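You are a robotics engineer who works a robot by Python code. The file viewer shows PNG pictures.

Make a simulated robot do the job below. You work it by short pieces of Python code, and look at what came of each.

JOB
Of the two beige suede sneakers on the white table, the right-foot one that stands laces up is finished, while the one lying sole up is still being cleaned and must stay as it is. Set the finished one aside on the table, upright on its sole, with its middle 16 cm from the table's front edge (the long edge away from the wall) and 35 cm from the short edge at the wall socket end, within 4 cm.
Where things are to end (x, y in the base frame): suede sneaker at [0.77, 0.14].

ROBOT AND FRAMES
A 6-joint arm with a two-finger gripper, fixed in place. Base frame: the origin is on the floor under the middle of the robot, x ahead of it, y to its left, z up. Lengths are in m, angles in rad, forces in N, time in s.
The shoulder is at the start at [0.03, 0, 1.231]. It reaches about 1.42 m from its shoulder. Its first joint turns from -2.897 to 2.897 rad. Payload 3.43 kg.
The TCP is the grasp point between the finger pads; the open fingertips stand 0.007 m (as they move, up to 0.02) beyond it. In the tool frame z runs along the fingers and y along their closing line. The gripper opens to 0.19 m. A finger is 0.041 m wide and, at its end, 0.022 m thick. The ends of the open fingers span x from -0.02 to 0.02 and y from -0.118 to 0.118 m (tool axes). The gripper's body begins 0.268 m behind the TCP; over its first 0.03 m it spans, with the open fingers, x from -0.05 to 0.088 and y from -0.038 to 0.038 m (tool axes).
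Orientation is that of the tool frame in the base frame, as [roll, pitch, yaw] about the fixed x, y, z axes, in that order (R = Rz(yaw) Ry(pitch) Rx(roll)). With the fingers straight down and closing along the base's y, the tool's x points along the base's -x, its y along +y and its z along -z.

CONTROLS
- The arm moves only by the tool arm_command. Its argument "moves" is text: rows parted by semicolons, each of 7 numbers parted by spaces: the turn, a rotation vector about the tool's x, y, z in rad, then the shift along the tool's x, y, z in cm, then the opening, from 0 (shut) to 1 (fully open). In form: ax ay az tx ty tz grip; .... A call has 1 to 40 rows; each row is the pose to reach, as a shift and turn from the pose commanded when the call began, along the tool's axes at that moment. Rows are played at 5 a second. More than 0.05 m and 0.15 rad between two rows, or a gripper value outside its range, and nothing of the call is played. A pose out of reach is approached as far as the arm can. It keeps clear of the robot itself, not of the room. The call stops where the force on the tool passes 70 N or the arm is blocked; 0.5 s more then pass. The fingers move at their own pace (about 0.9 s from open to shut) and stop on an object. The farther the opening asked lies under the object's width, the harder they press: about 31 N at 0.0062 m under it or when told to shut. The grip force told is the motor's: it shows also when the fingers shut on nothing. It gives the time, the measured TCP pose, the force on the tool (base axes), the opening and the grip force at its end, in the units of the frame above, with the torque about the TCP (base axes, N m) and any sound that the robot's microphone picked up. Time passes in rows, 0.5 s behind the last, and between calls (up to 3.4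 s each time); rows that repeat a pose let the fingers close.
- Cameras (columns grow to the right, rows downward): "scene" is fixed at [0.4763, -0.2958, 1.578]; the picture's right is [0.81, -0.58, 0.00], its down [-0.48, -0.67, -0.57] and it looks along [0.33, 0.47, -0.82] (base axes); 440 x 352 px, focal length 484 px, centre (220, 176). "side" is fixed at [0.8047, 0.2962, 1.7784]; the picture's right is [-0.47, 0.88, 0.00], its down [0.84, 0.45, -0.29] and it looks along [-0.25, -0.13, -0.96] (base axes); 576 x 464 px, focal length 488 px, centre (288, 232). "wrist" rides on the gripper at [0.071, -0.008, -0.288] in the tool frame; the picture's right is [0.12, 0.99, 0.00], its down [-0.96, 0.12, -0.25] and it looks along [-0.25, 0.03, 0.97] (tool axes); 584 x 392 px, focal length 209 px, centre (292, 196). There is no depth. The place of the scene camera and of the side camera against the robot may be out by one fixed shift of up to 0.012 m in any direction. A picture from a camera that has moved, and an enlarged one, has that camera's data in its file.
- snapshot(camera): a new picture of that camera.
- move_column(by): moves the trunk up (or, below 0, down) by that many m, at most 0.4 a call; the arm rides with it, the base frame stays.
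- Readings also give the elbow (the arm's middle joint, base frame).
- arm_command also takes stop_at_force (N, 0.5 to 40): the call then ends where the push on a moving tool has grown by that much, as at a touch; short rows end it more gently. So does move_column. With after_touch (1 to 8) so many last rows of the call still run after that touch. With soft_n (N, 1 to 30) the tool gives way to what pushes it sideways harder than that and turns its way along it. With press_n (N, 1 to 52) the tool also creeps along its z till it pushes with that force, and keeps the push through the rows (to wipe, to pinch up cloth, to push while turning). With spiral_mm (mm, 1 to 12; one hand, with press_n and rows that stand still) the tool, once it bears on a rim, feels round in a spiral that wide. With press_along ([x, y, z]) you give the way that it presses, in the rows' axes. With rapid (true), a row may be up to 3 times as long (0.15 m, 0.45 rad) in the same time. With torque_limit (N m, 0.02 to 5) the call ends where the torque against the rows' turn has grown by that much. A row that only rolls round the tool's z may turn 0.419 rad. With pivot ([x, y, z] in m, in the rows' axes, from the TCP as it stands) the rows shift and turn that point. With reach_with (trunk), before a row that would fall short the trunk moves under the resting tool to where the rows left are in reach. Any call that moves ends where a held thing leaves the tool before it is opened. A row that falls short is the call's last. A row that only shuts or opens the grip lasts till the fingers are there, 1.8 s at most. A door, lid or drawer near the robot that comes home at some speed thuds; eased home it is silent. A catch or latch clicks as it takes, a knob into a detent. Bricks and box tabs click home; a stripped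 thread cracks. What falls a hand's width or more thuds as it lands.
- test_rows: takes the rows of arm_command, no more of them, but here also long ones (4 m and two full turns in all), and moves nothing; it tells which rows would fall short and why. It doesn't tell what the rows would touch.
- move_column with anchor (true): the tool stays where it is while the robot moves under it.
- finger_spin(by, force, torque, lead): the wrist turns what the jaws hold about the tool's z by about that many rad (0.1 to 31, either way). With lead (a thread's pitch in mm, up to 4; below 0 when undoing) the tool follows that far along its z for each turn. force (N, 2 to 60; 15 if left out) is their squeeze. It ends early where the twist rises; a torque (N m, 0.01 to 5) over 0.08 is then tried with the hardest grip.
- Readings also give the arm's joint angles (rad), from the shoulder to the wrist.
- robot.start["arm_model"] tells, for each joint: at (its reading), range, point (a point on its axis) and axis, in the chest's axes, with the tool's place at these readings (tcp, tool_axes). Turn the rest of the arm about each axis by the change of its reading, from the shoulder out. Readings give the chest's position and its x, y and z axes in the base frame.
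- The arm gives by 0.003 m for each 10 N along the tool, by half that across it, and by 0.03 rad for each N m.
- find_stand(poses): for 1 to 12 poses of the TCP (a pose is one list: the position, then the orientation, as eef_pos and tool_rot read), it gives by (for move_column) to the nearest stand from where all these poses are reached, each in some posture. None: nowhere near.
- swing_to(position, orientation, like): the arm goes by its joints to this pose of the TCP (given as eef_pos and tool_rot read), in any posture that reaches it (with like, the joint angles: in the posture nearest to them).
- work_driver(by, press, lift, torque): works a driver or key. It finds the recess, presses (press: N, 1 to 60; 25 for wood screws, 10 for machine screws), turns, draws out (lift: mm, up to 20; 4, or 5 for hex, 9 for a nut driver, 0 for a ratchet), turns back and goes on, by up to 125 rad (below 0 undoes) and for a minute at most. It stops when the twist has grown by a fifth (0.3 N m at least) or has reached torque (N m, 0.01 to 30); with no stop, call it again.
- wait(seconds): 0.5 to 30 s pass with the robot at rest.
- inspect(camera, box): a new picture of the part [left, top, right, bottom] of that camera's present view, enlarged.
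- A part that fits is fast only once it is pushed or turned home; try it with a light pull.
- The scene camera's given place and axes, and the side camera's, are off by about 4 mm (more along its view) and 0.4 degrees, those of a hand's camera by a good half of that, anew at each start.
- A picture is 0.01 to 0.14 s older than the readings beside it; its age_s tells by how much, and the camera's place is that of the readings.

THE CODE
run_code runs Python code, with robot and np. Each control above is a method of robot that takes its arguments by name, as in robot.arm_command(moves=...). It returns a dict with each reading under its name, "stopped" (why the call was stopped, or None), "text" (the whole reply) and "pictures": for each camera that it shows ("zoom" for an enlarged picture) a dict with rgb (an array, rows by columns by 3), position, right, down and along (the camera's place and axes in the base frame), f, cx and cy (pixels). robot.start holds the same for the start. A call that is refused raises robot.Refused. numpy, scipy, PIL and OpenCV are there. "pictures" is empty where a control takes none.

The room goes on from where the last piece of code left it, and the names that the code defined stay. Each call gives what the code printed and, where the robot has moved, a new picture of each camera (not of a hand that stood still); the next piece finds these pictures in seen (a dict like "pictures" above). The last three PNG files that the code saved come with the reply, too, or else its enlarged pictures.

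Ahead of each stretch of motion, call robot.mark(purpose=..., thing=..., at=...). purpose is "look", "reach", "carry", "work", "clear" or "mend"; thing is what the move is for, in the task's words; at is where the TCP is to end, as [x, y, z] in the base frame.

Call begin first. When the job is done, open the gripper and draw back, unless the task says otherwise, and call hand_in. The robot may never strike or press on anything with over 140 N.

Request:
begin()

```text
The code runs in /workdir/runs/start0.
time_s: 0.0
eef_pos: [0.4779, 0.5359, 1.0356]
tool_rot: [-3.141, 0.002, 3.141]
force: [-0.4, 0.2, 0.0]
wrist_torque: [0.01, 0.03, 0.0]
grip_width: 0.1899
grasp_force: 0.1
joint angles: [-0.876, 0.555, 0.0, 1.707, 0.0, 0.88, 0.876]
elbow: [0.2464, 0.2602, 1.6916]
trunk travel left (down, up): [-0.208, 0.232]
chest position: [0.001, -0.0002, 1.2309]
chest axes: [[1.0, -0.0002, -0.0006], [0.0002, 1.0, -0.0001], [0.0006, 0.0001, 1.0]]
at 0 s; pictures: scene, wrist, side
```

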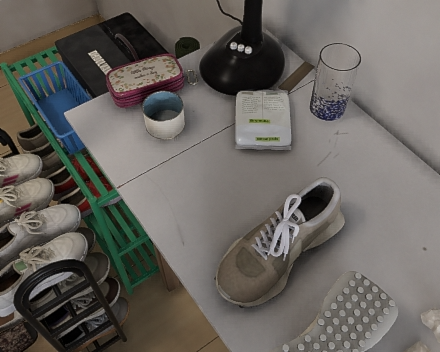

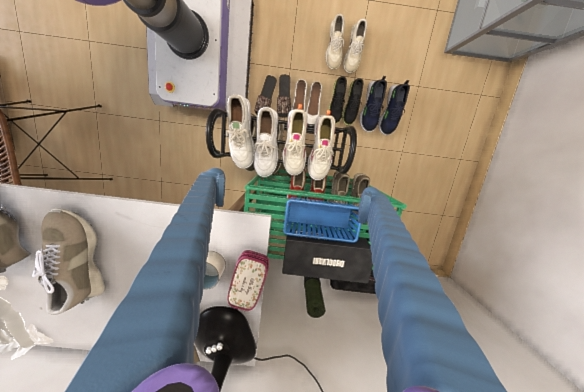

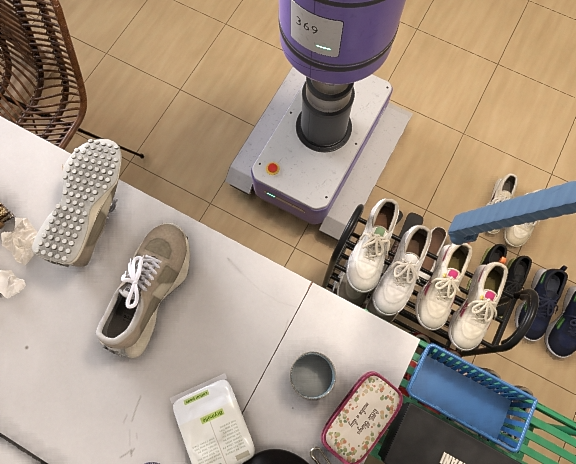

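```python
from PIL import Image
S=robot.start
print(S.keys())
for k,v in S['pictures'].items():
    print(k,{a:(b if a!='rgb' else b.shape) for a,b in v.items()})
print(S['arm_model'])
z1=robot.inspect(camera='side',box=[70,200,230,380])
z2=robot.inspect(camera='scene',box=[195,160,365,320])
z3=robot.inspect(camera='wrist',box=[0,180,150,340])
for z in (z1,z2,z3):
    print({a:(b if a!='rgb' else b.shape) for a,b in z['pictures']['zoom'].items()})
```

```text
dict_keys(['stopped', 'text', 'time_s', 'eef_pos', 'tool_rot', 'force', 'wrist_torque', 'grip_width', 'grasp_force', 'joint angles', 'elbow', 'trunk travel left (down, up)', 'chest position', 'chest axes', 'pictures', 'arm_model'])
scene {'position': array([ 0.4763, -0.2958,  1.578 ]), 'right': array([ 0.8137, -0.5812,  0.    ]), 'down': array([-0.4766, -0.6673, -0.5724]), 'along': array([ 0.3327,  0.4658, -0.82  ]), 'f': 483.6, 'cx': 220.0, 'cy': 176.0, 'age_s': 0.096, 'rgb': (352, 440, 3)}
wrist {'position': array([0.407 , 0.527 , 1.3241]), 'right': array([-1.196e-01,  9.928e-01,  2.000e-04]), 'down': array([0.962 , 0.1157, 0.2474]), 'along': array([ 0.2456,  0.0298, -0.9689]), 'f': 209.0, 'cx': 292.0, 'cy': 196.0, 'age_s': 0.023, 'rgb': (392, 584, 3)}
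side {'position': array([0.8047, 0.2962, 1.7784]), 'right': array([-0.472 ,  0.8816,  0.    ]), 'down': array([ 0.8448,  0.4523, -0.2859]), 'along': array([-0.252 , -0.1349, -0.9583]), 'f': 487.5, 'cx': 288.0, 'cy': 232.0, 'age_s': 0.091, 'rgb': (464, 576, 3)}
{'at': [-0.87616, 0.55484, 0.0, 1.70763, -0.00017, 0.87912, 0.87633], 'range': [[-2.86234, 2.86234], [-1.46608, 2.05949], [0.0, 0.0], [0.03491, 2.56563], [-2.86234, 2.86234], [-2.00713, 2.00713], [-3.00197, 3.00197]], 'point': [[0.0294, -0.0001, -0.1765], [0.0293, -0.0001, 0.0015], [0.0868, 0.069, 0.1469], [0.2457, 0.2599, 0.4625], [0.3319, 0.3633, 0.4094], [0.4762, 0.5364, 0.223], [0.4763, 0.5364, 0.153]], 'axis': [[0.0006, 0.0001, -1.0], [-0.7682, 0.6402, -0.0004], [0.0, 0.0, 0.0], [-0.7682, 0.6402, -0.0004], [0.4934, 0.5918, -0.6375], [-0.7683, 0.6401, -0.0005], [0.0007, 0.0001, -1.0]], 'slides': [False, False, False, False, False, False, False], 'tcp': [0.4765, 0.5364, -0.192], 'tool_axes': [[-1.0, 0.0001, -0.0007], [0.0001, 1.0, 0.0001], [0.0007, 0.0001, -1.0]]}
{'position': array([0.8047, 0.2962, 1.7784]), 'right': array([-0.472 ,  0.8816,  0.    ]), 'down': array([ 0.8448,  0.4523, -0.2859]), 'along': array([-0.252 , -0.1349, -0.9583]), 'f': 1256.7, 'cx': 643.7, 'cy': 82.5, 'age_s': 0.091, 'rgb': (464, 576, 3)}
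{'position': array([ 0.4763, -0.2958,  1.578 ]), 'right': array([ 0.8137, -0.5812,  0.    ]), 'down': array([-0.4766, -0.6673, -0.5724]), 'along': array([ 0.3327,  0.4658, -0.82  ]), 'f': 1063.8, 'cx': 88.0, 'cy': 35.2, 'age_s': 0.096, 'rgb': (352, 440, 3)}
{'position': array([0.407 , 0.527 , 1.3241]), 'right': array([-1.196e-01,  9.928e-01,  2.000e-04]), 'down': array([0.962 , 0.1157, 0.2474]), 'along': array([ 0.2456,  0.0298, -0.9689]), 'f': 512.1, 'cx': 715.4, 'cy': 39.2, 'age_s': 0.023, 'rgb': (392, 584, 3)}
at 0 s; pictures: 002_zoom.png, 003_zoom.png, 004_zoom.png
```

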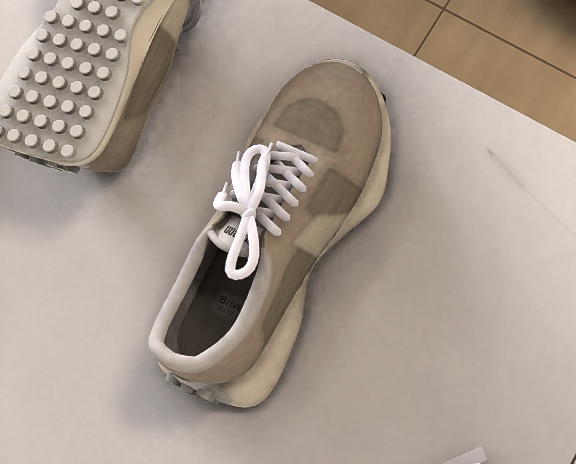

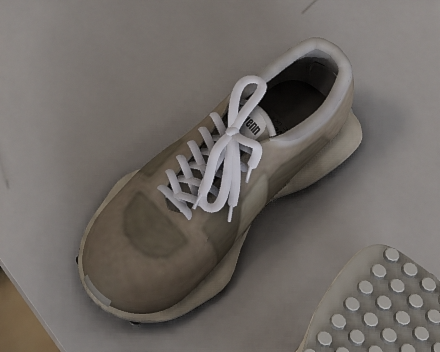

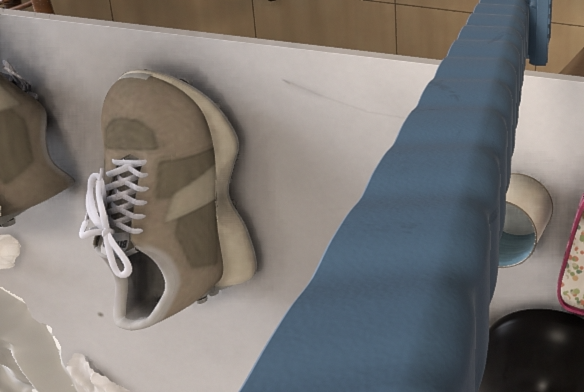

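```python
P=S['pictures']
def ray(c,u,v):
    d=np.array(c['along'])+np.array(c['right'])*(u-c['cx'])/c['f']+np.array(c['down'])*(v-c['cy'])/c['f']
    return np.array(c['position']),d/np.linalg.norm(d)
def tri(*obs):
    A=np.zeros((3,3));b=np.zeros(3);R=[]
    for c,u,v in obs:
        o,d=ray(c,u,v);M=np.eye(3)-np.outer(d,d);A+=M;b+=M@o;R.append((o,M))
    p=np.linalg.solve(A,b)
    return p.round(4),[round(float(np.linalg.norm(M@(p-o))),4) for o,M in R]
def onz(c,u,v,z):
    o,d=ray(c,u,v);return (o+d*(z-o[2])/d[2]).round(4)
def proj(c,p):
    q=np.array(p)-c['position'];w=q@c['along']
    return np.array([c['cx']+c['f']*(q@c['right'])/w,c['cy']+c['f']*(q@c['down'])/w])
Z1,Z2,Z3=[z['pictures']['zoom'] for z in (z1,z2,z3)]
print('seam front',tri((P['scene'],117,188),(P['side'],311,282)))
print('corner front',tri((P['scene'],64,113),(P['side'],419,338),(P['wrist'],270,214)))
print('knot',tri((Z1,248,211),(Z2,232,131),(Z3,103,232)))
print('lace loop',tri((Z1,236,277),(Z2,256,79),(Z3,126,276)))
print('heel top',tri((Z1,172,361),(Z2,332,46),(Z3,133,327)))
for k in P:
    Image.fromarray(P[k]['rgb']).resize((P[k]['rgb'].shape[1]*2,P[k]['rgb'].shape[0]*2),Image.LANCZOS).save(f'{k}_big.png')
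```

```text
seam front (array([0.6163, 0.2489, 0.7853]), [0.0003, 0.0003])
corner front (array([0.6117, 0.492 , 0.7798]), [0.0068, 0.0021, 0.0086])
knot (array([ 0.7902, -0.0361,  0.8828]), [0.0009, 0.0047, 0.0039])
lace loop (array([ 0.8332, -0.0145,  0.889 ]), [0.0006, 0.0035, 0.0034])
heel top (array([ 0.9032, -0.0241,  0.8837]), [0.0002, 0.0049, 0.0048])
at 0 s; pictures: scene_big.png, wrist_big.png, side_big.png
```

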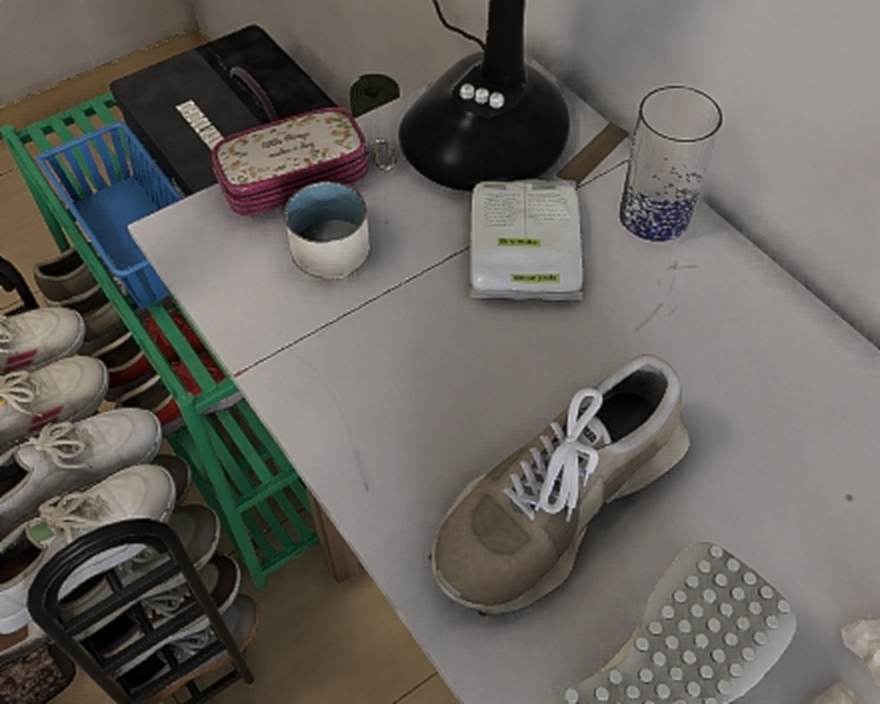

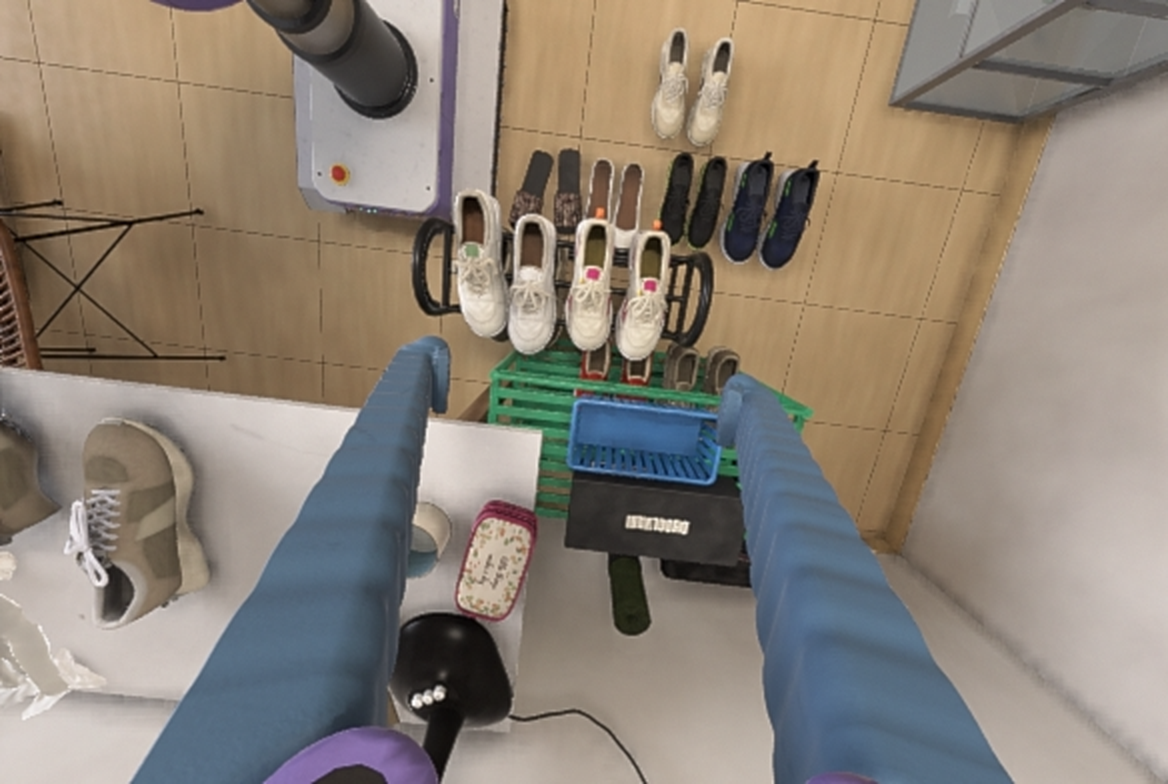

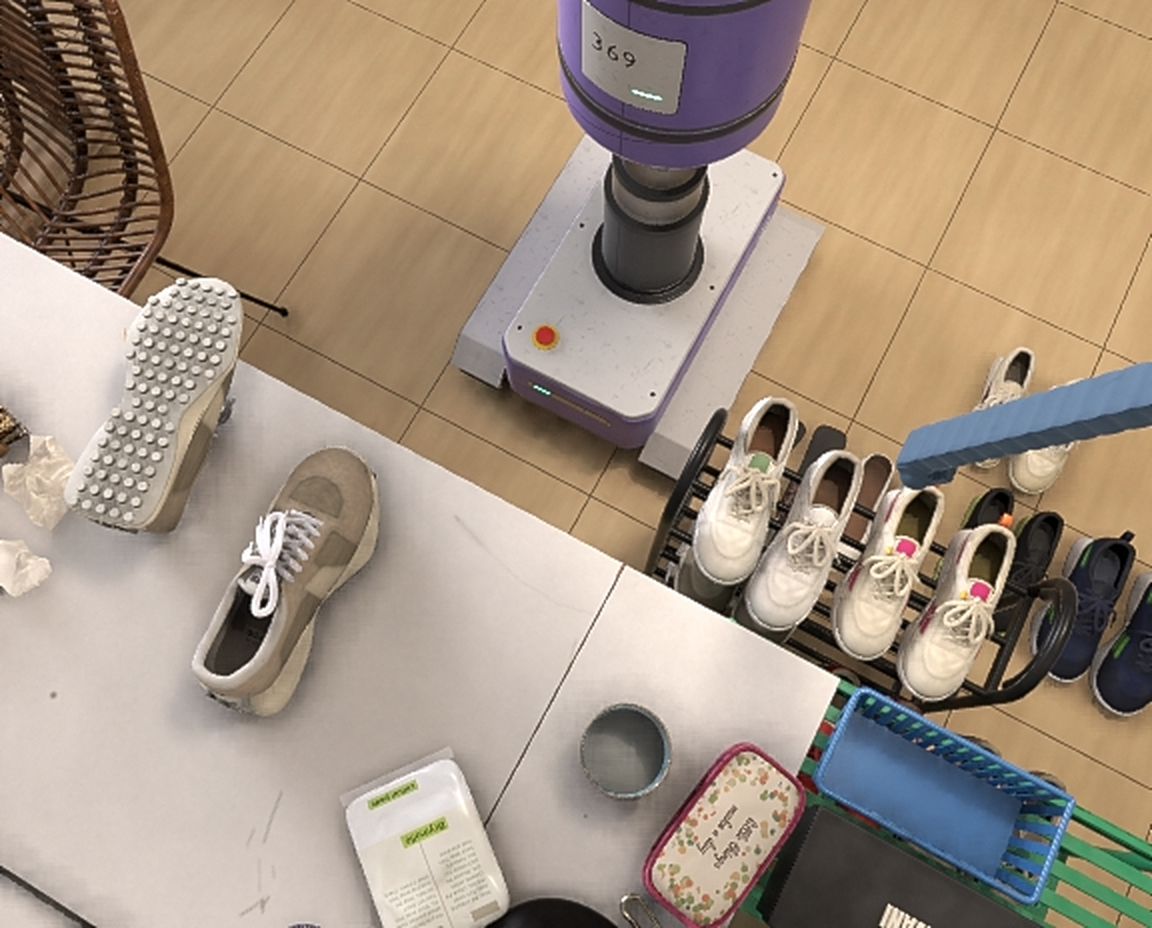

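```python
import cv2
print('spot',tri((P['scene'],424.5,248.5),(P['side'],26.5,347.3),(Z3,100,314)))
print('spot',tri((P['scene'],424.5,248.5),(P['side'],26.5,347.3)))
print('scratch',tri((Z2,8,188),(Z1,488,149),(Z3,284,80)))
print('corner',tri((P['scene'],64,113),(P['side'],419.5,339)))
def topdown(c,z,x0=0.55,x1=1.15,y0=-0.3,y1=0.55,s=1200):
    xs=np.arange(x0,x1,1/s);ys=np.arange(y0,y1,1/s)
    X,Y=np.meshgrid(xs,ys,indexing='ij')
    q=np.stack([X,Y,np.full_like(X,z)],-1)-c['position'];w=q@c['along']
    U=c['cx']+c['f']*(q@c['right'])/w-0.5;V=c['cy']+c['f']*(q@c['down'])/w-0.5
    im=cv2.remap(np.ascontiguousarray(c['rgb']),U.astype('f4'),V.astype('f4'),cv2.INTER_CUBIC)
    for x in np.arange(np.ceil(x0*20)/20,x1,0.05):
        r=int((x-x0)*s);cv2.line(im,(0,r),(im.shape[1],r),(0,255,255),1);cv2.putText(im,f'{x:.2f}',(2,r-2),0,0.4,(255,0,0),1)
    for y in np.arange(np.ceil(y0*20)/20,y1,0.05):
        r=int((y-y0)*s);cv2.line(im,(r,0),(r,im.shape[0]),(0,255,255),1);cv2.putText(im,f'{y:.2f}',(r+2,12),0,0.4,(255,0,0),1)
    return im
for k in ('side','scene','wrist'):
    Image.fromarray(topdown(P[k],0.775)).save(f'td_{k}.png')
```

```text
spot (array([ 1.0016, -0.1911,  0.7812]), [0.006, 0.0015, 0.0047])
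spot (array([ 1.0012, -0.1896,  0.7879]), [0.0031, 0.0031])
scratch (array([0.6526, 0.0698, 0.7797]), [0.0033, 0.0007, 0.0028])
corner (array([0.6166, 0.4927, 0.7844]), [0.0007, 0.0007])
at 0 s; pictures: td_side.png, td_scene.png, td_wrist.png
```

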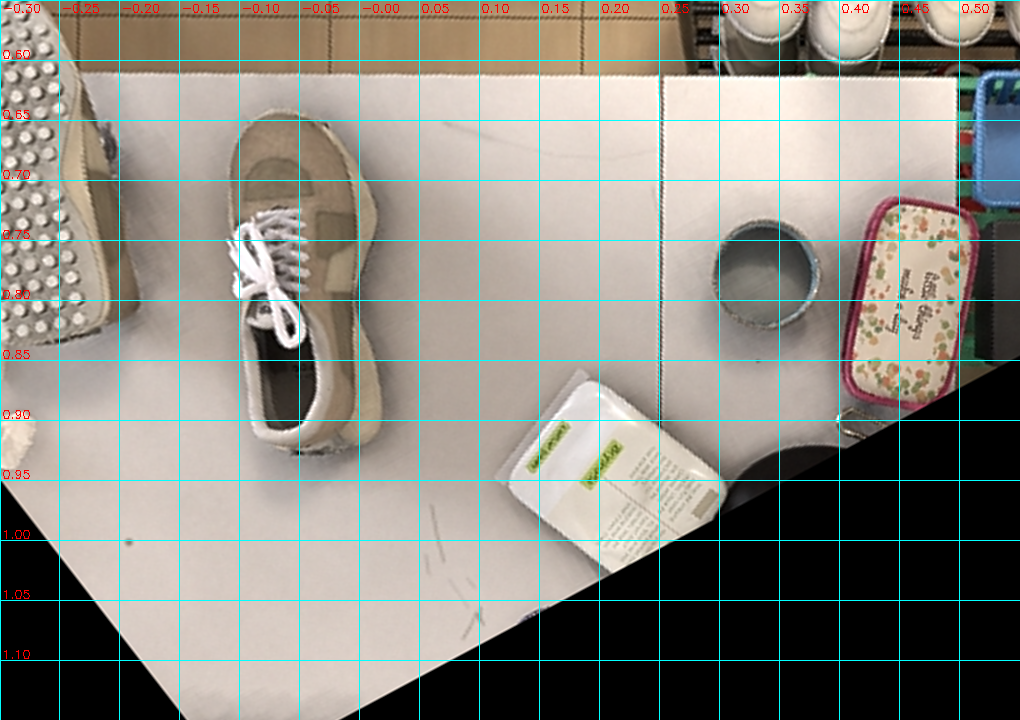

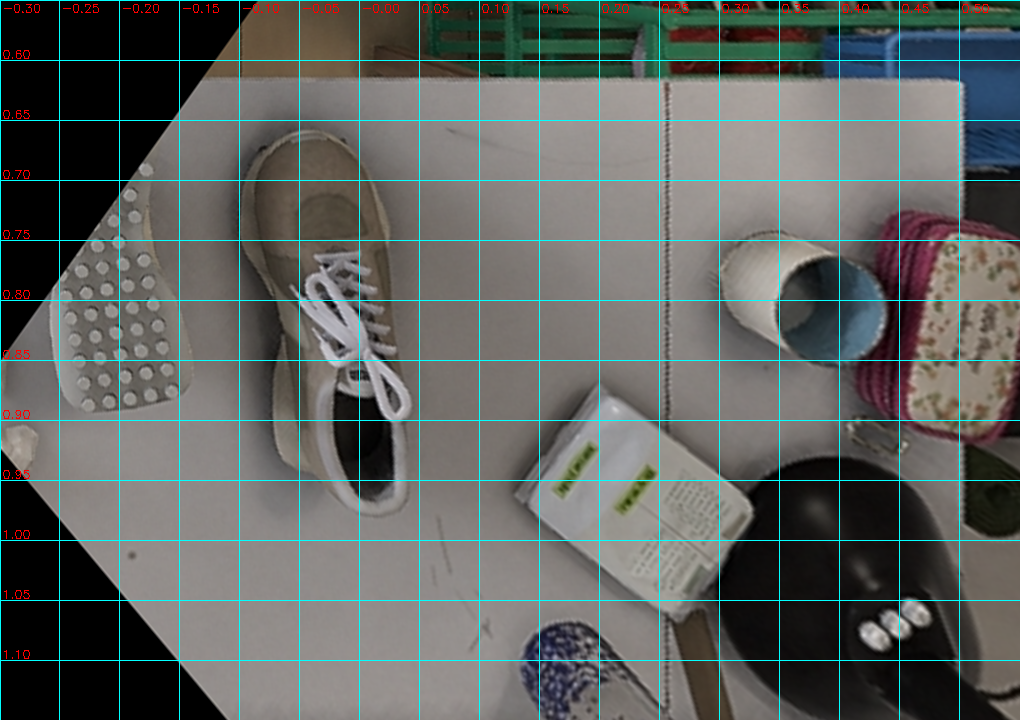

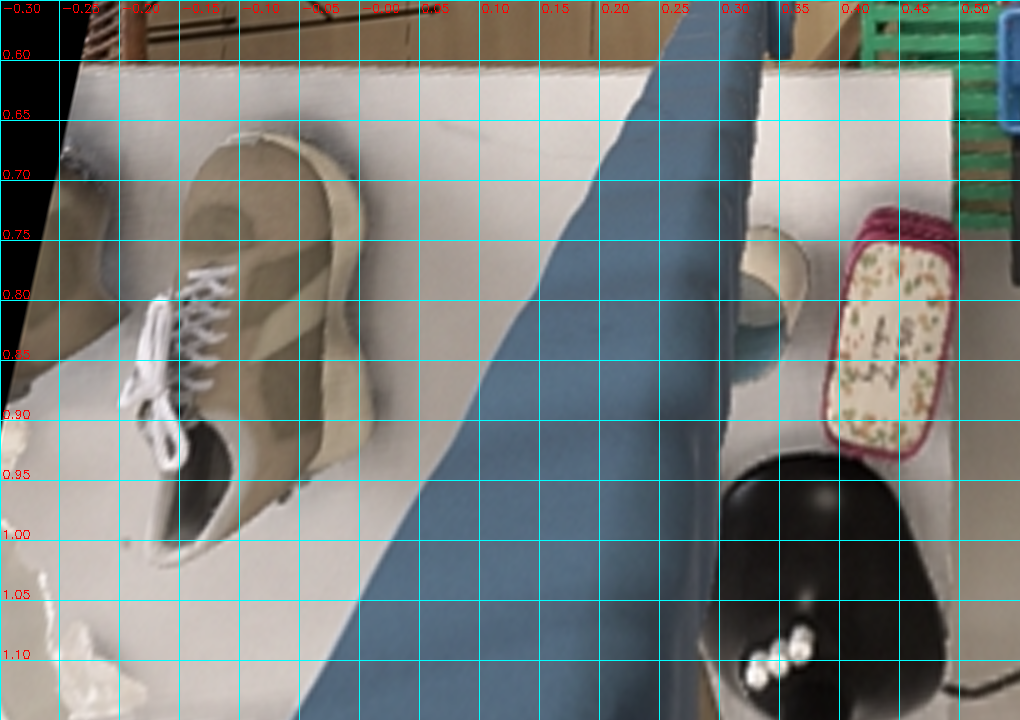

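```python
z4=robot.inspect(camera='side',box=[436,160,576,272])
z5=robot.inspect(camera='side',box=[150,350,290,462])
z6=robot.inspect(camera='wrist',box=[170,140,420,308])
print(robot.find_stand(poses=[[0.80,-0.035,0.81,-np.pi,0,np.pi+0.1],[0.80,-0.035,0.98,-np.pi,0,np.pi+0.1],[0.775,0.13,0.81,-np.pi,0,np.pi-0.4],[0.72,0.13,1.02,-np.pi,0,np.pi-0.4]]))
```

```text
{'stopped': None, 'text': 'by: 0.0', 'by': 0.0, 'pictures': {}}
at 0 s; pictures: scene, wrist, side, 005_zoom.png, 006_zoom.png, 007_zoom.png
```

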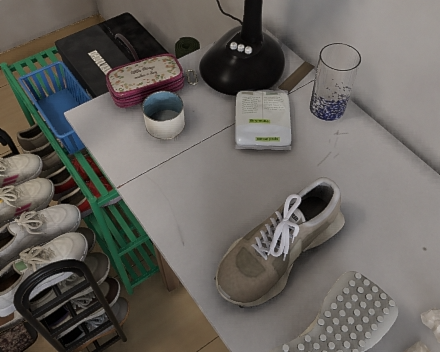

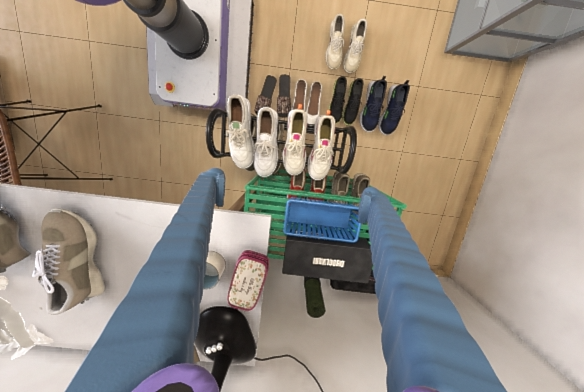

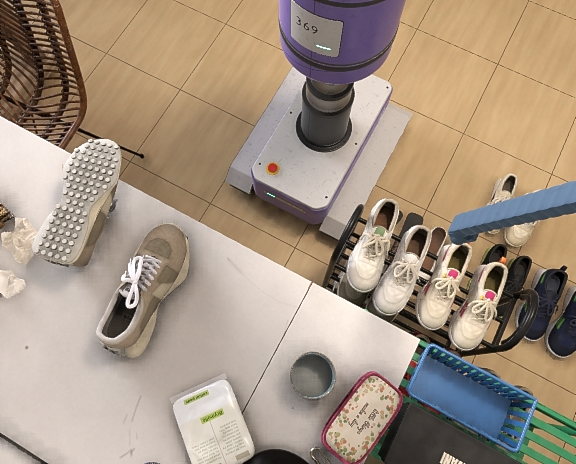

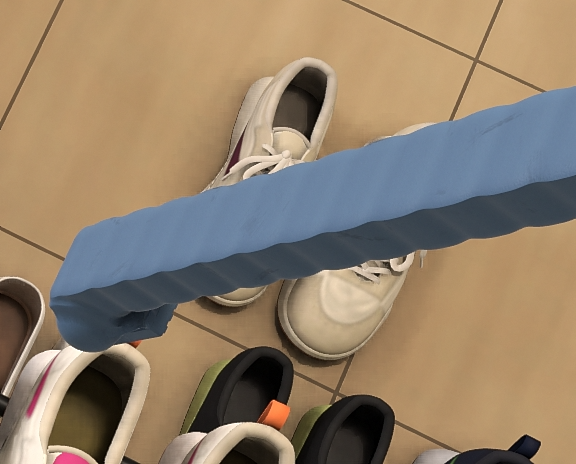

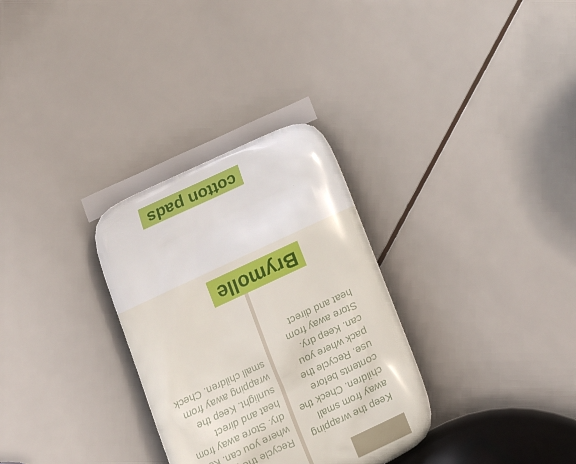

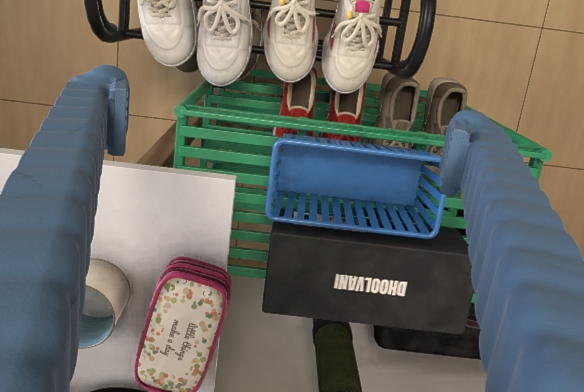

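```python
from scipy.spatial.transform import Rotation as Rot
Z5=z5['pictures']['zoom']
print('pack corners',tri((Z5,309,96),(P['scene'],234.5,148.5)),tri((Z5,81,199),(P['scene'],291.5,150.5)))
def Rdown(yaw): return Rot.from_euler('xyz',[np.pi,0,np.pi+yaw])
cmd={'p':np.array(S['eef_pos']),'R':Rot.from_euler('xyz',S['tool_rot'])}
def rows(path):
    out=[]
    for p,yaw,g in path:
        rv=(cmd['R'].inv()*Rdown(yaw)).as_rotvec();t=cmd['R'].inv().apply(np.array(p)-cmd['p'])*100
        out.append(' '.join(f'{x:.4f}' for x in [*rv,*t,g]))
    return '; '.join(out)
def go(path,**kw):
    r=robot.arm_command(moves=rows(path),**kw)
    if r['stopped']:
        cmd['p']=np.array(r['eef_pos']);cmd['R']=Rot.from_euler('xyz',r['tool_rot'])
    else:
        cmd['p']=np.array(path[-1][0]);cmd['R']=Rdown(path[-1][1])
    print(r['text']);return r
def ease(n): 
    t=np.arange(1,n+1)/n;return t*t*(3-2*t)
def bez(pts,s):
    pts=[np.array(p,float) for p in pts]
    while len(pts)>1: pts=[a*(1-s)+b*s for a,b in zip(pts,pts[1:])]
    return pts[0]
yaw0=np.radians(7)
pre=np.array([0.80,-0.036,0.955])
path=[(bez([cmd['p'],[0.78,0.0,1.03],pre],s),yaw0*s,1-0.22*s) for s in ease(24)]
print(np.linalg.norm(np.diff([cmd['p']]+[p[0] for p in path],axis=0),axis=1).max())
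t=robot.test_rows(moves=rows(path));print(t['text'])
```

```text
pack corners (array([0.8553, 0.185 , 0.8   ]), [0.0007, 0.0007]) (array([0.9457, 0.1143, 0.7993]), [0.0021, 0.0021])
0.051770848590488035
every row is in reach
at 0 s; pictures: scene, wrist, side
```

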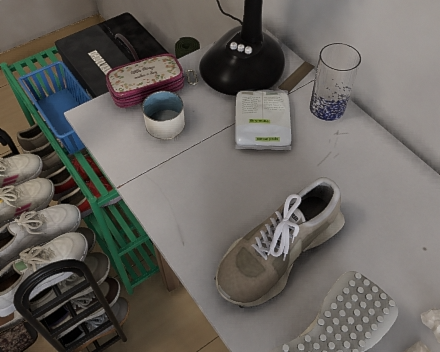

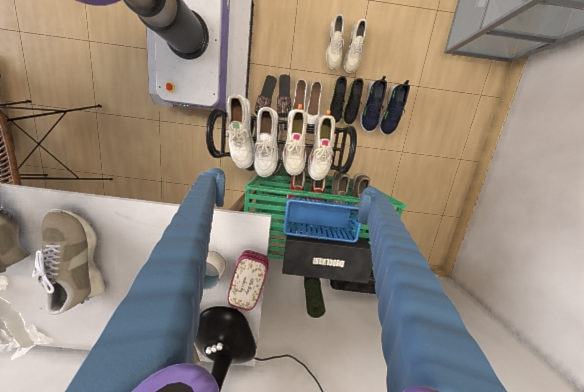

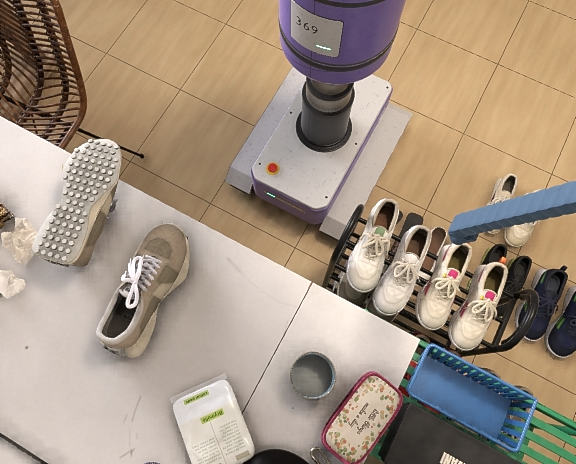

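```python
path=[(bez([cmd['p'],[0.78,0.0,1.03],pre],s),yaw0*s,1-0.22*s) for s in ease(26)]
robot.mark(purpose='reach',thing='suede sneaker that stands laces up',at=[0.80,-0.036,0.815])
r=go(path)
z7=robot.inspect(camera='wrist',box=[170,100,410,290])
```

```text
time_s: 6.4
eef_pos: [0.7986, -0.0345, 0.9562]
tool_rot: [-3.139, -0.003, -3.025]
force: [-0.1, -0.7, -0.7]
wrist_torque: [-0.02, 0.01, -0.01]
grip_width: 0.1487
grasp_force: 0.0
joint angles: [0.045, 0.738, 0.0, 1.553, -0.003, 0.85, -0.161]
elbow: [0.4443, -0.0199, 1.6256]
joints allow a turn about the tool's z of: [3.142, -2.793]
trunk travel left (down, up): [-0.208, 0.232]
chest position: [0.0008, -0.0001, 1.2298]
chest axes: [[1.0, -0.0001, -0.0011], [0.0001, 1.0, 0.0], [0.0011, 0.0, 1.0]]
at 6 s; pictures: scene, wrist, side, 013_zoom.png
```

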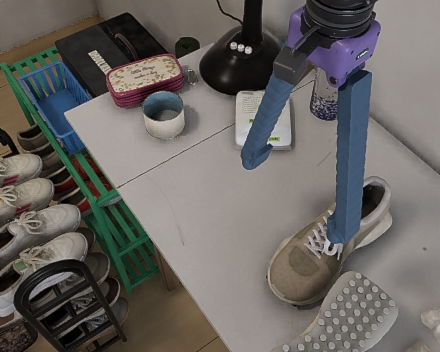

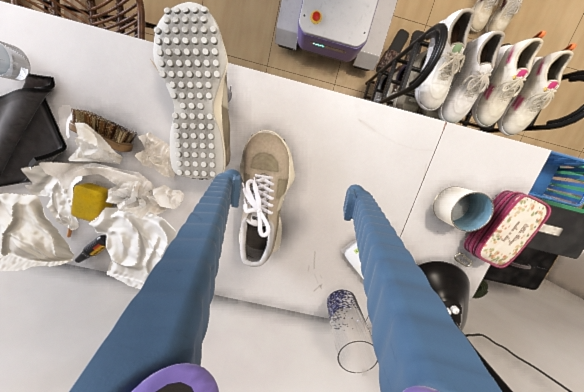

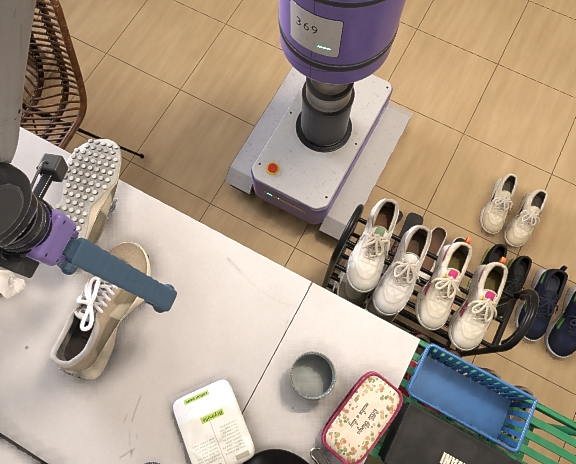

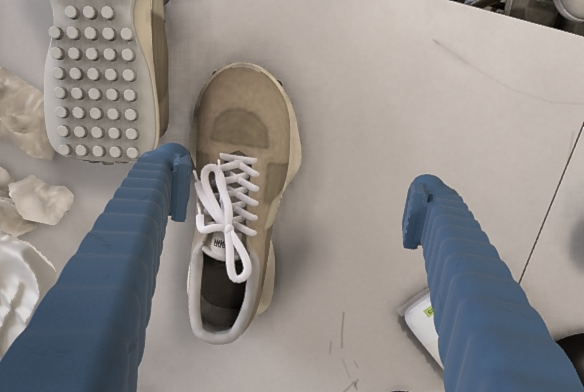

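```python
Q=dict(seen)
Z7=z7['pictures']['zoom']
z8=robot.inspect(camera='side',box=[20,225,200,395]);Z8=z8['pictures']['zoom']
z9=robot.inspect(camera='scene',box=[245,160,415,320]);Z9=z9['pictures']['zoom']
Image.fromarray(Z8['rgb']).save('z8.png');Image.fromarray(Z9['rgb']).save('z9.png')
ims=[topdown(c,0.80,0.58,1.08,-0.32,0.05,1300) for c in (Z7,Z8,Z9)]
Image.fromarray(np.hstack(ims)).save('td2.png')
```

```text
at 6 s; pictures: z8.png, z9.png, td2.png
```

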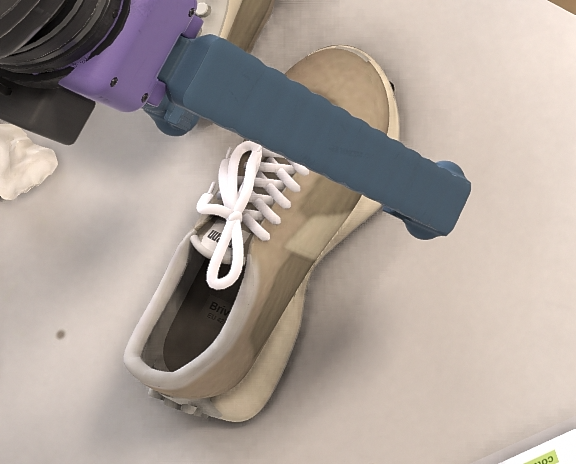

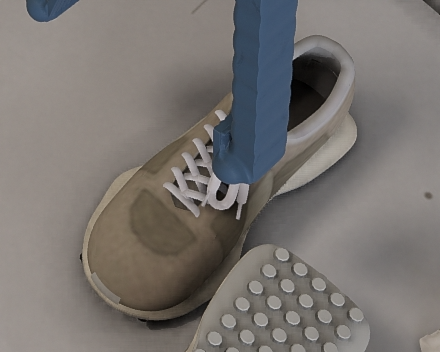

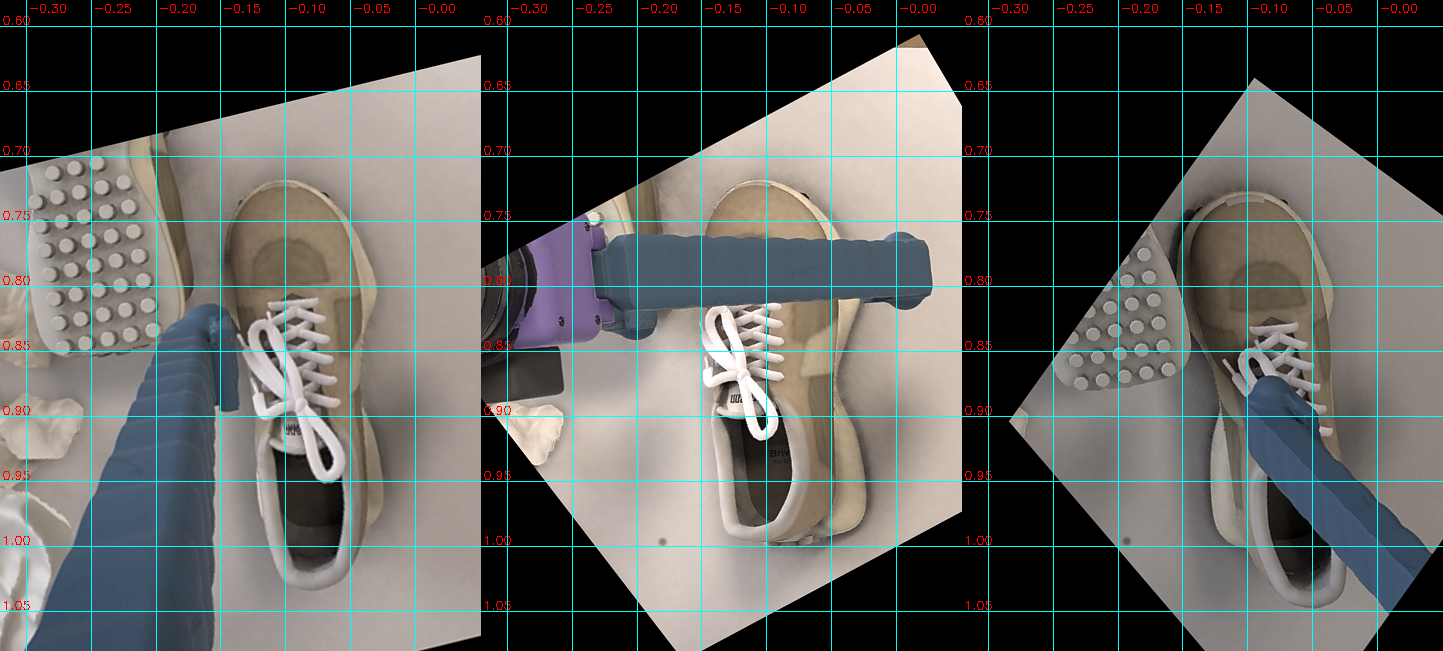

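```python
print('knot',tri((Z7,228,228),(Z8,235,216)))
print('loop',tri((Z7,240,280),(Z8,219,287)))
print('heel top',tri((Z7,216,338),(Z8,152,381),(Z9,332,44)))
print('toe',tri((Z7,240,64),(Z8,344,47),(Z9,103,291)))
print('lace front +y',tri((Z7,256,160),(Z8,308,171),(Z9,165,185)))
print('lace front -y',tri((Z7,221,156),(Z9,197,216)))
print('waist +y',tri((Z7,274,222),(Z8,311,272)))
print('spot',tri((Z8,60,334),(Z9,428,195)))
print('scratch',tri((Z7,434,41),(Z1,488,149),(Z2,8,188),(Z3,284,80)))
print('other heel stud',tri((Z7,132,152),(Z9,283,255)))
print('other heel stud2',tri((Z7,64,148),(Z9,357,314)))
for z in (0.785,0.80,0.815):
    print(z,'waist+',onz(Z8,311,272,z),'waist-',onz(Z9,262,205,z),'heel+',onz(Z8,285,370,z),'heel-',onz(Z9,335,167,z))
a=robot.snapshot(camera='side')['pictures']['side']['rgb'].astype(float)
print('diff',np.abs(cv2.blur(a-Q['side']['rgb'],(3,3)))[230:390,40:170].max())
```

```text
knot (array([ 0.8614, -0.0835,  0.8827]), [0.0009, 0.0009])
loop (array([ 0.9045, -0.063 ,  0.8893]), [0.0011, 0.0011])
heel top (array([ 0.9764, -0.0715,  0.8818]), [0.0048, 0.0009, 0.0049])
toe (array([ 0.7228, -0.1092,  0.8249]), [0.0012, 0.001, 0.0002])
lace front +y (array([ 0.8097, -0.0748,  0.8386]), [0.0059, 0.0042, 0.0019])
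lace front -y (array([ 0.8092, -0.1083,  0.8442]), [0.0028, 0.0028])
waist +y (array([ 0.8728, -0.0445,  0.8039]), [0.0023, 0.0023])
spot (array([ 1.0014, -0.1898,  0.7874]), [0.0031, 0.0031])
scratch (array([0.6524, 0.0704, 0.7805]), [0.0013, 0.0003, 0.0034, 0.003])
other heel stud (array([ 0.8165, -0.1756,  0.8872]), [0.0039, 0.0039])
other heel stud2 (array([ 0.8288, -0.2341,  0.8817]), [0.0046, 0.0046])
0.785 waist+ [ 0.8761 -0.0526  0.785 ] waist- [ 0.8886 -0.1182  0.785 ] heel+ [ 0.9433 -0.03    0.785 ] heel- [ 0.9629 -0.1284  0.785 ]
0.8 waist+ [ 0.875  -0.0473  0.8   ] waist- [ 0.8808 -0.1215  0.8   ] heel+ [ 0.9412 -0.0251  0.8   ] heel- [ 0.9537 -0.1316  0.8   ]
0.815 waist+ [ 0.8739 -0.0421  0.815 ] waist- [ 0.873  -0.1249  0.815 ] heel+ [ 0.9391 -0.0202  0.815 ] heel- [ 0.9445 -0.1347  0.815 ]
diff 2.2222222222222223
at 6 s; pictures: none, as the robot has not moved
```

```python
G=np.array([0.873,-0.084,0.815]);yawg=np.radians(6)
path=[(bez([cmd['p'],[0.870,-0.083,0.955],[0.873,-0.084,0.95],G],s),yaw0+(yawg-yaw0)*s,0.78-0.11*min(1,2*s)) for s in ease(15)]
print(np.linalg.norm(np.diff([cmd['p']]+[p[0] for p in path],axis=0),axis=1).max())
robot.mark(purpose='reach',thing='suede sneaker that stands laces up',at=G.tolist())
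r=go(path)
z10=robot.inspect(camera='wrist',box=[170,70,410,290])
z11=robot.inspect(camera='side',box=[20,225,200,395])
z12=robot.inspect(camera='scene',box=[245,160,415,320])
```

```text
0.02167901678899849
time_s: 9.7
eef_pos: [0.8715, -0.0825, 0.8149]
tool_rot: [3.138, -0.004, -3.038]
force: [-0.3, 0.0, -0.7]
wrist_torque: [0.01, -0.02, 0.07]
grip_width: 0.129
grasp_force: 0.1
joint angles: [0.099, 1.005, 0.0, 1.333, 0.005, 0.806, -0.206]
elbow: [0.533, -0.0498, 1.4999]
joints allow a turn about the tool's z of: [3.142, -2.793]
trunk travel left (down, up): [-0.208, 0.232]
chest position: [0.0009, -0.0, 1.2298]
chest axes: [[1.0, 0.0, -0.0011], [0.0, 1.0, -0.0001], [0.0011, 0.0001, 1.0]]
at 10 s; pictures: scene, wrist, side, 019_zoom.png, 020_zoom.png, 021_zoom.png
```

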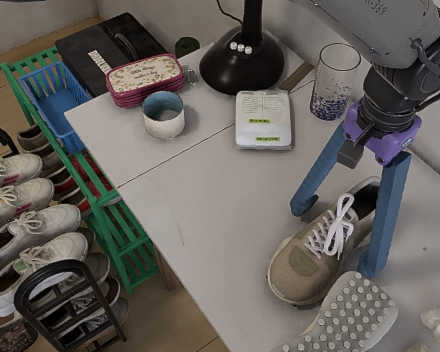

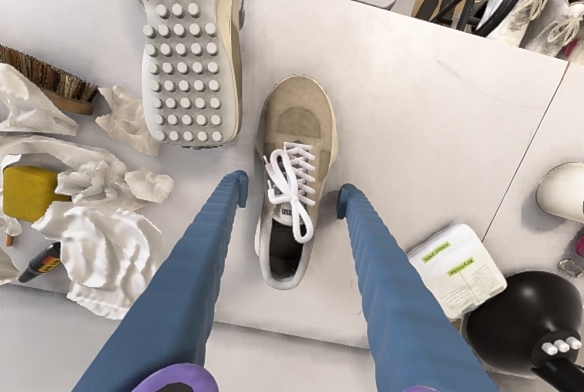

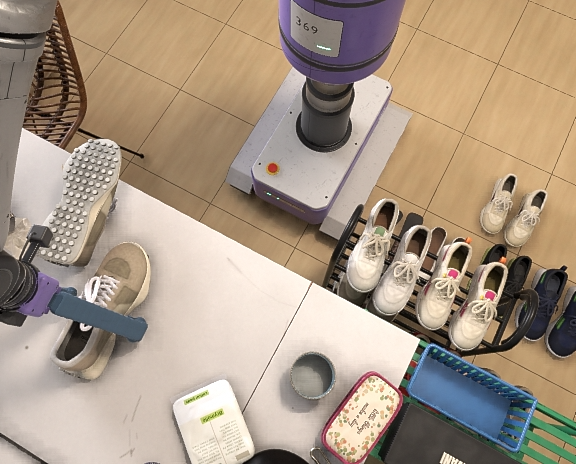

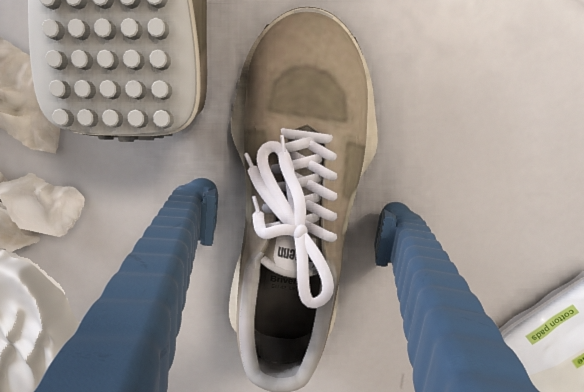

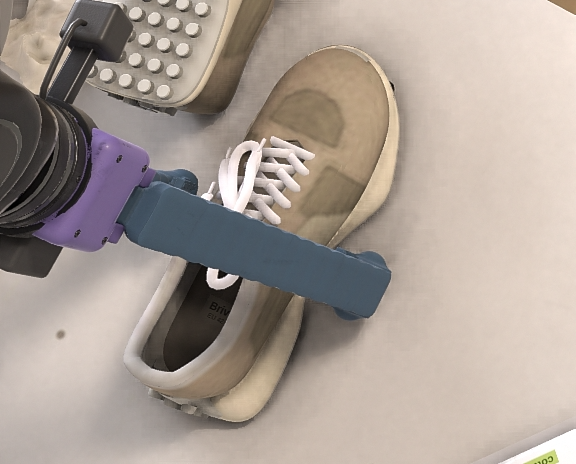

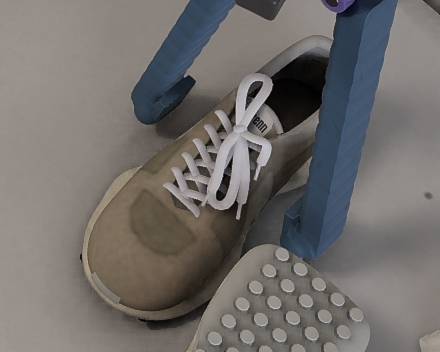

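```python
r=go([(G,yawg,0.25)])
z13=robot.inspect(camera='wrist',box=[160,60,420,300])
```

```text
time_s: 10.5
eef_pos: [0.8717, -0.0816, 0.816]
tool_rot: [3.139, -0.004, -3.038]
force: [0.5, 0.3, 0.2]
mean force: [0.17, -0.05, -0.09]
wrist_torque: [-0.09, 0.01, 0.1]
grip_width: 0.085
grasp_force: 31.0
joint angles: [0.099, 1.005, 0.0, 1.33, 0.003, 0.81, -0.204]
elbow: [0.5357, -0.053, 1.4972]
joints allow a turn about the tool's z of: [3.142, -2.793]
trunk travel left (down, up): [-0.208, 0.232]
chest position: [0.001, -0.0, 1.2298]
chest axes: [[1.0, 0.0, -0.0012], [0.0, 1.0, -0.0001], [0.0012, 0.0001, 1.0]]
at 11 s; pictures: scene, wrist, side, 024_zoom.png
```

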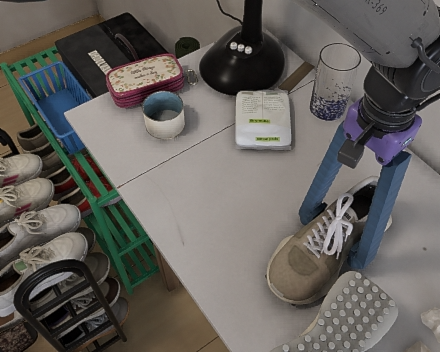

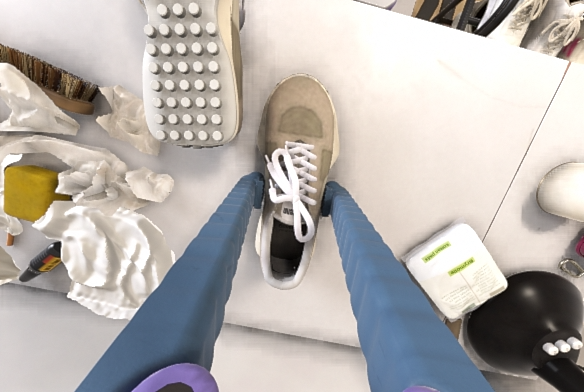

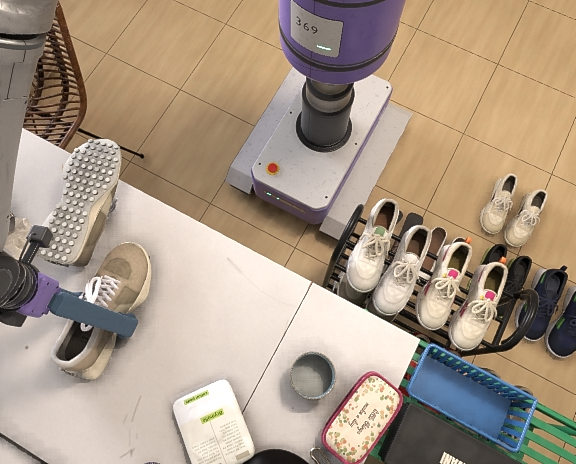

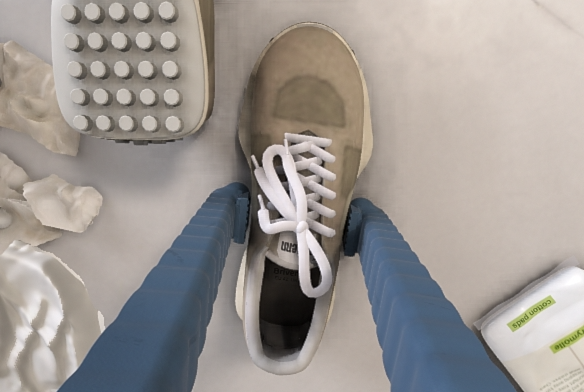

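```python
out=np.array([(0.722,-0.10),(0.735,-0.065),(0.76,-0.042),(0.80,-0.03),(0.83,-0.036),(0.875,-0.046),(0.91,-0.034),(0.94,-0.025),(0.975,-0.024),(0.988,-0.035),(0.997,-0.075),(0.99,-0.115),(0.975,-0.127),(0.94,-0.13),(0.90,-0.124),(0.875,-0.122),(0.82,-0.145),(0.78,-0.152),(0.745,-0.142),(0.728,-0.125)])
tcp=np.array([0.8717,-0.0820]);mid=np.array([0.859,-0.085])
R2=lambda a:np.array([[np.cos(a),-np.sin(a)],[np.sin(a),np.cos(a)]])
a_,b_=np.array([0.855,0.185]),np.array([0.946,0.114]);n_=np.array([0.615,0.788])
pack=np.array([a_,b_,b_+0.16*n_,a_+0.16*n_],'f4')
def dense(o): return np.vstack([np.linspace(a,b,10) for a,b in zip(o,np.roll(o,-1,0))])
def clear(o): return min(-cv2.pointPolygonTest(pack*1000,(float(x*1000),float(y*1000)),True)/1000 for x,y in dense(o))
for c in ([0.77,0.14],[0.766,0.135]):
  for d in (0,-20,-28,-35,-45):
    o=(out-mid)@R2(np.radians(d)).T+c
    print(c,d,'pack',round(clear(o),3),'cup',round(np.linalg.norm(dense(o)-[0.78,0.337],axis=1).min()-0.043,3),'minx',o[:,0].min().round(3))
d=np.radians(-28);C=np.array([0.766,0.135])
T=np.r_[C+R2(d)@(tcp-mid),0.815];print(T)
above=T+[0,0,0.018]
path=[]
for s in ease(20):
    u=np.clip((s-0.1)/0.75,0,1);u=u*u*(3-2*u)
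    path.append((bez([G,G+[0,0.005,0.10],T+[0,0,0.10],above],s),yawg+d*u,0.25))
for p,y,g in path:
    o=(out-tcp)@R2(y-yawg).T+p[:2];print(p.round(3),round(np.degrees(y),1),round(clear(o),3))
```

```text
[0.77, 0.14] 0 pack -0.031 cup 0.109 minx 0.633
[0.77, 0.14] -20 pack -0.006 cup 0.091 minx 0.633
[0.77, 0.14] -28 pack 0.008 cup 0.083 minx 0.636
[0.77, 0.14] -35 pack 0.021 cup 0.078 minx 0.64
[0.77, 0.14] -45 pack 0.038 cup 0.066 minx 0.649
[0.766, 0.135] 0 pack -0.025 cup 0.112 minx 0.629
[0.766, 0.135] -20 pack 0.0 cup 0.097 minx 0.629
[0.766, 0.135] -28 pack 0.014 cup 0.089 minx 0.632
[0.766, 0.135] -35 pack 0.027 cup 0.084 minx 0.636
[0.766, 0.135] -45 pack 0.045 cup 0.072 minx 0.645
[0.77862185 0.13168655 0.815     ]
[ 0.873 -0.084  0.817] 6.0 0.141
[ 0.873 -0.083  0.823] 6.0 0.14
[ 0.872 -0.081  0.832] 6.0 0.138
[ 0.87  -0.076  0.843] 6.0 0.133
[ 0.867 -0.068  0.855] 5.6 0.125
[ 0.862 -0.056  0.866] 4.2 0.115
[ 0.855 -0.04   0.876] 1.9 0.103
[ 0.846 -0.02   0.884] -1.4 0.089
[0.836 0.002 0.89 ] -5.2 0.074
[0.826 0.026 0.892] -9.4 0.059
[0.815 0.049 0.892] -13.5 0.046
[0.805 0.072 0.888] -17.0 0.037
[0.797 0.091 0.882] -19.7 0.031
[0.79  0.106 0.874] -21.4 0.026
[0.785 0.118 0.865] -22.0 0.021
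[0.781 0.125 0.856] -22.0 0.017
[0.78  0.129 0.847] -22.0 0.015
[0.779 0.131 0.84 ] -22.0 0.014
[0.779 0.132 0.835] -22.0 0.014
[0.779 0.132 0.833] -22.0 0.014
at 11 s; pictures: none, as the robot has not moved
```

```python
C=np.array([0.765,0.134])
T=np.r_[C+R2(d)@(tcp-mid),0.815];above=T+[0,0,0.02]
path=[]
for s in ease(20):
    u=np.clip((s-0.1)/0.7,0,1);u=u*u*(3-2*u)
    path.append((bez([G,G+[0,0.005,0.10],T+[0,0,0.10],above],s),yawg+d*u,0.25))
robot.mark(purpose='carry',thing='suede sneaker that stands laces up',at=T.tolist())
r=go(path)
z14=robot.inspect(camera='wrist',box=[160,60,420,300])
z15=robot.inspect(camera='side',box=[130,250,350,430])
z16=robot.inspect(camera='scene',box=[120,100,310,260])
```

```text
time_s: 14.8
eef_pos: [0.7773, 0.1305, 0.8353]
tool_rot: [3.141, -0.005, 2.759]
force: [-0.7, -0.4, -2.9]
wrist_torque: [0.01, 0.0, -0.03]
grip_width: 0.085
grasp_force: 30.9
joint angles: [-0.171, 0.862, 0.0, 1.627, 0.007, 0.653, 0.55]
elbow: [0.4868, 0.0786, 1.5695]
joints allow a turn about the tool's z of: [2.443, -3.491]
trunk travel left (down, up): [-0.208, 0.232]
chest position: [0.0009, -0.0001, 1.2298]
chest axes: [[1.0, 0.0, -0.0012], [0.0, 1.0, 0.0], [0.0012, 0.0, 1.0]]
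at 15 s; pictures: scene, wrist, side, 027_zoom.png, 028_zoom.png, 029_zoom.png
```

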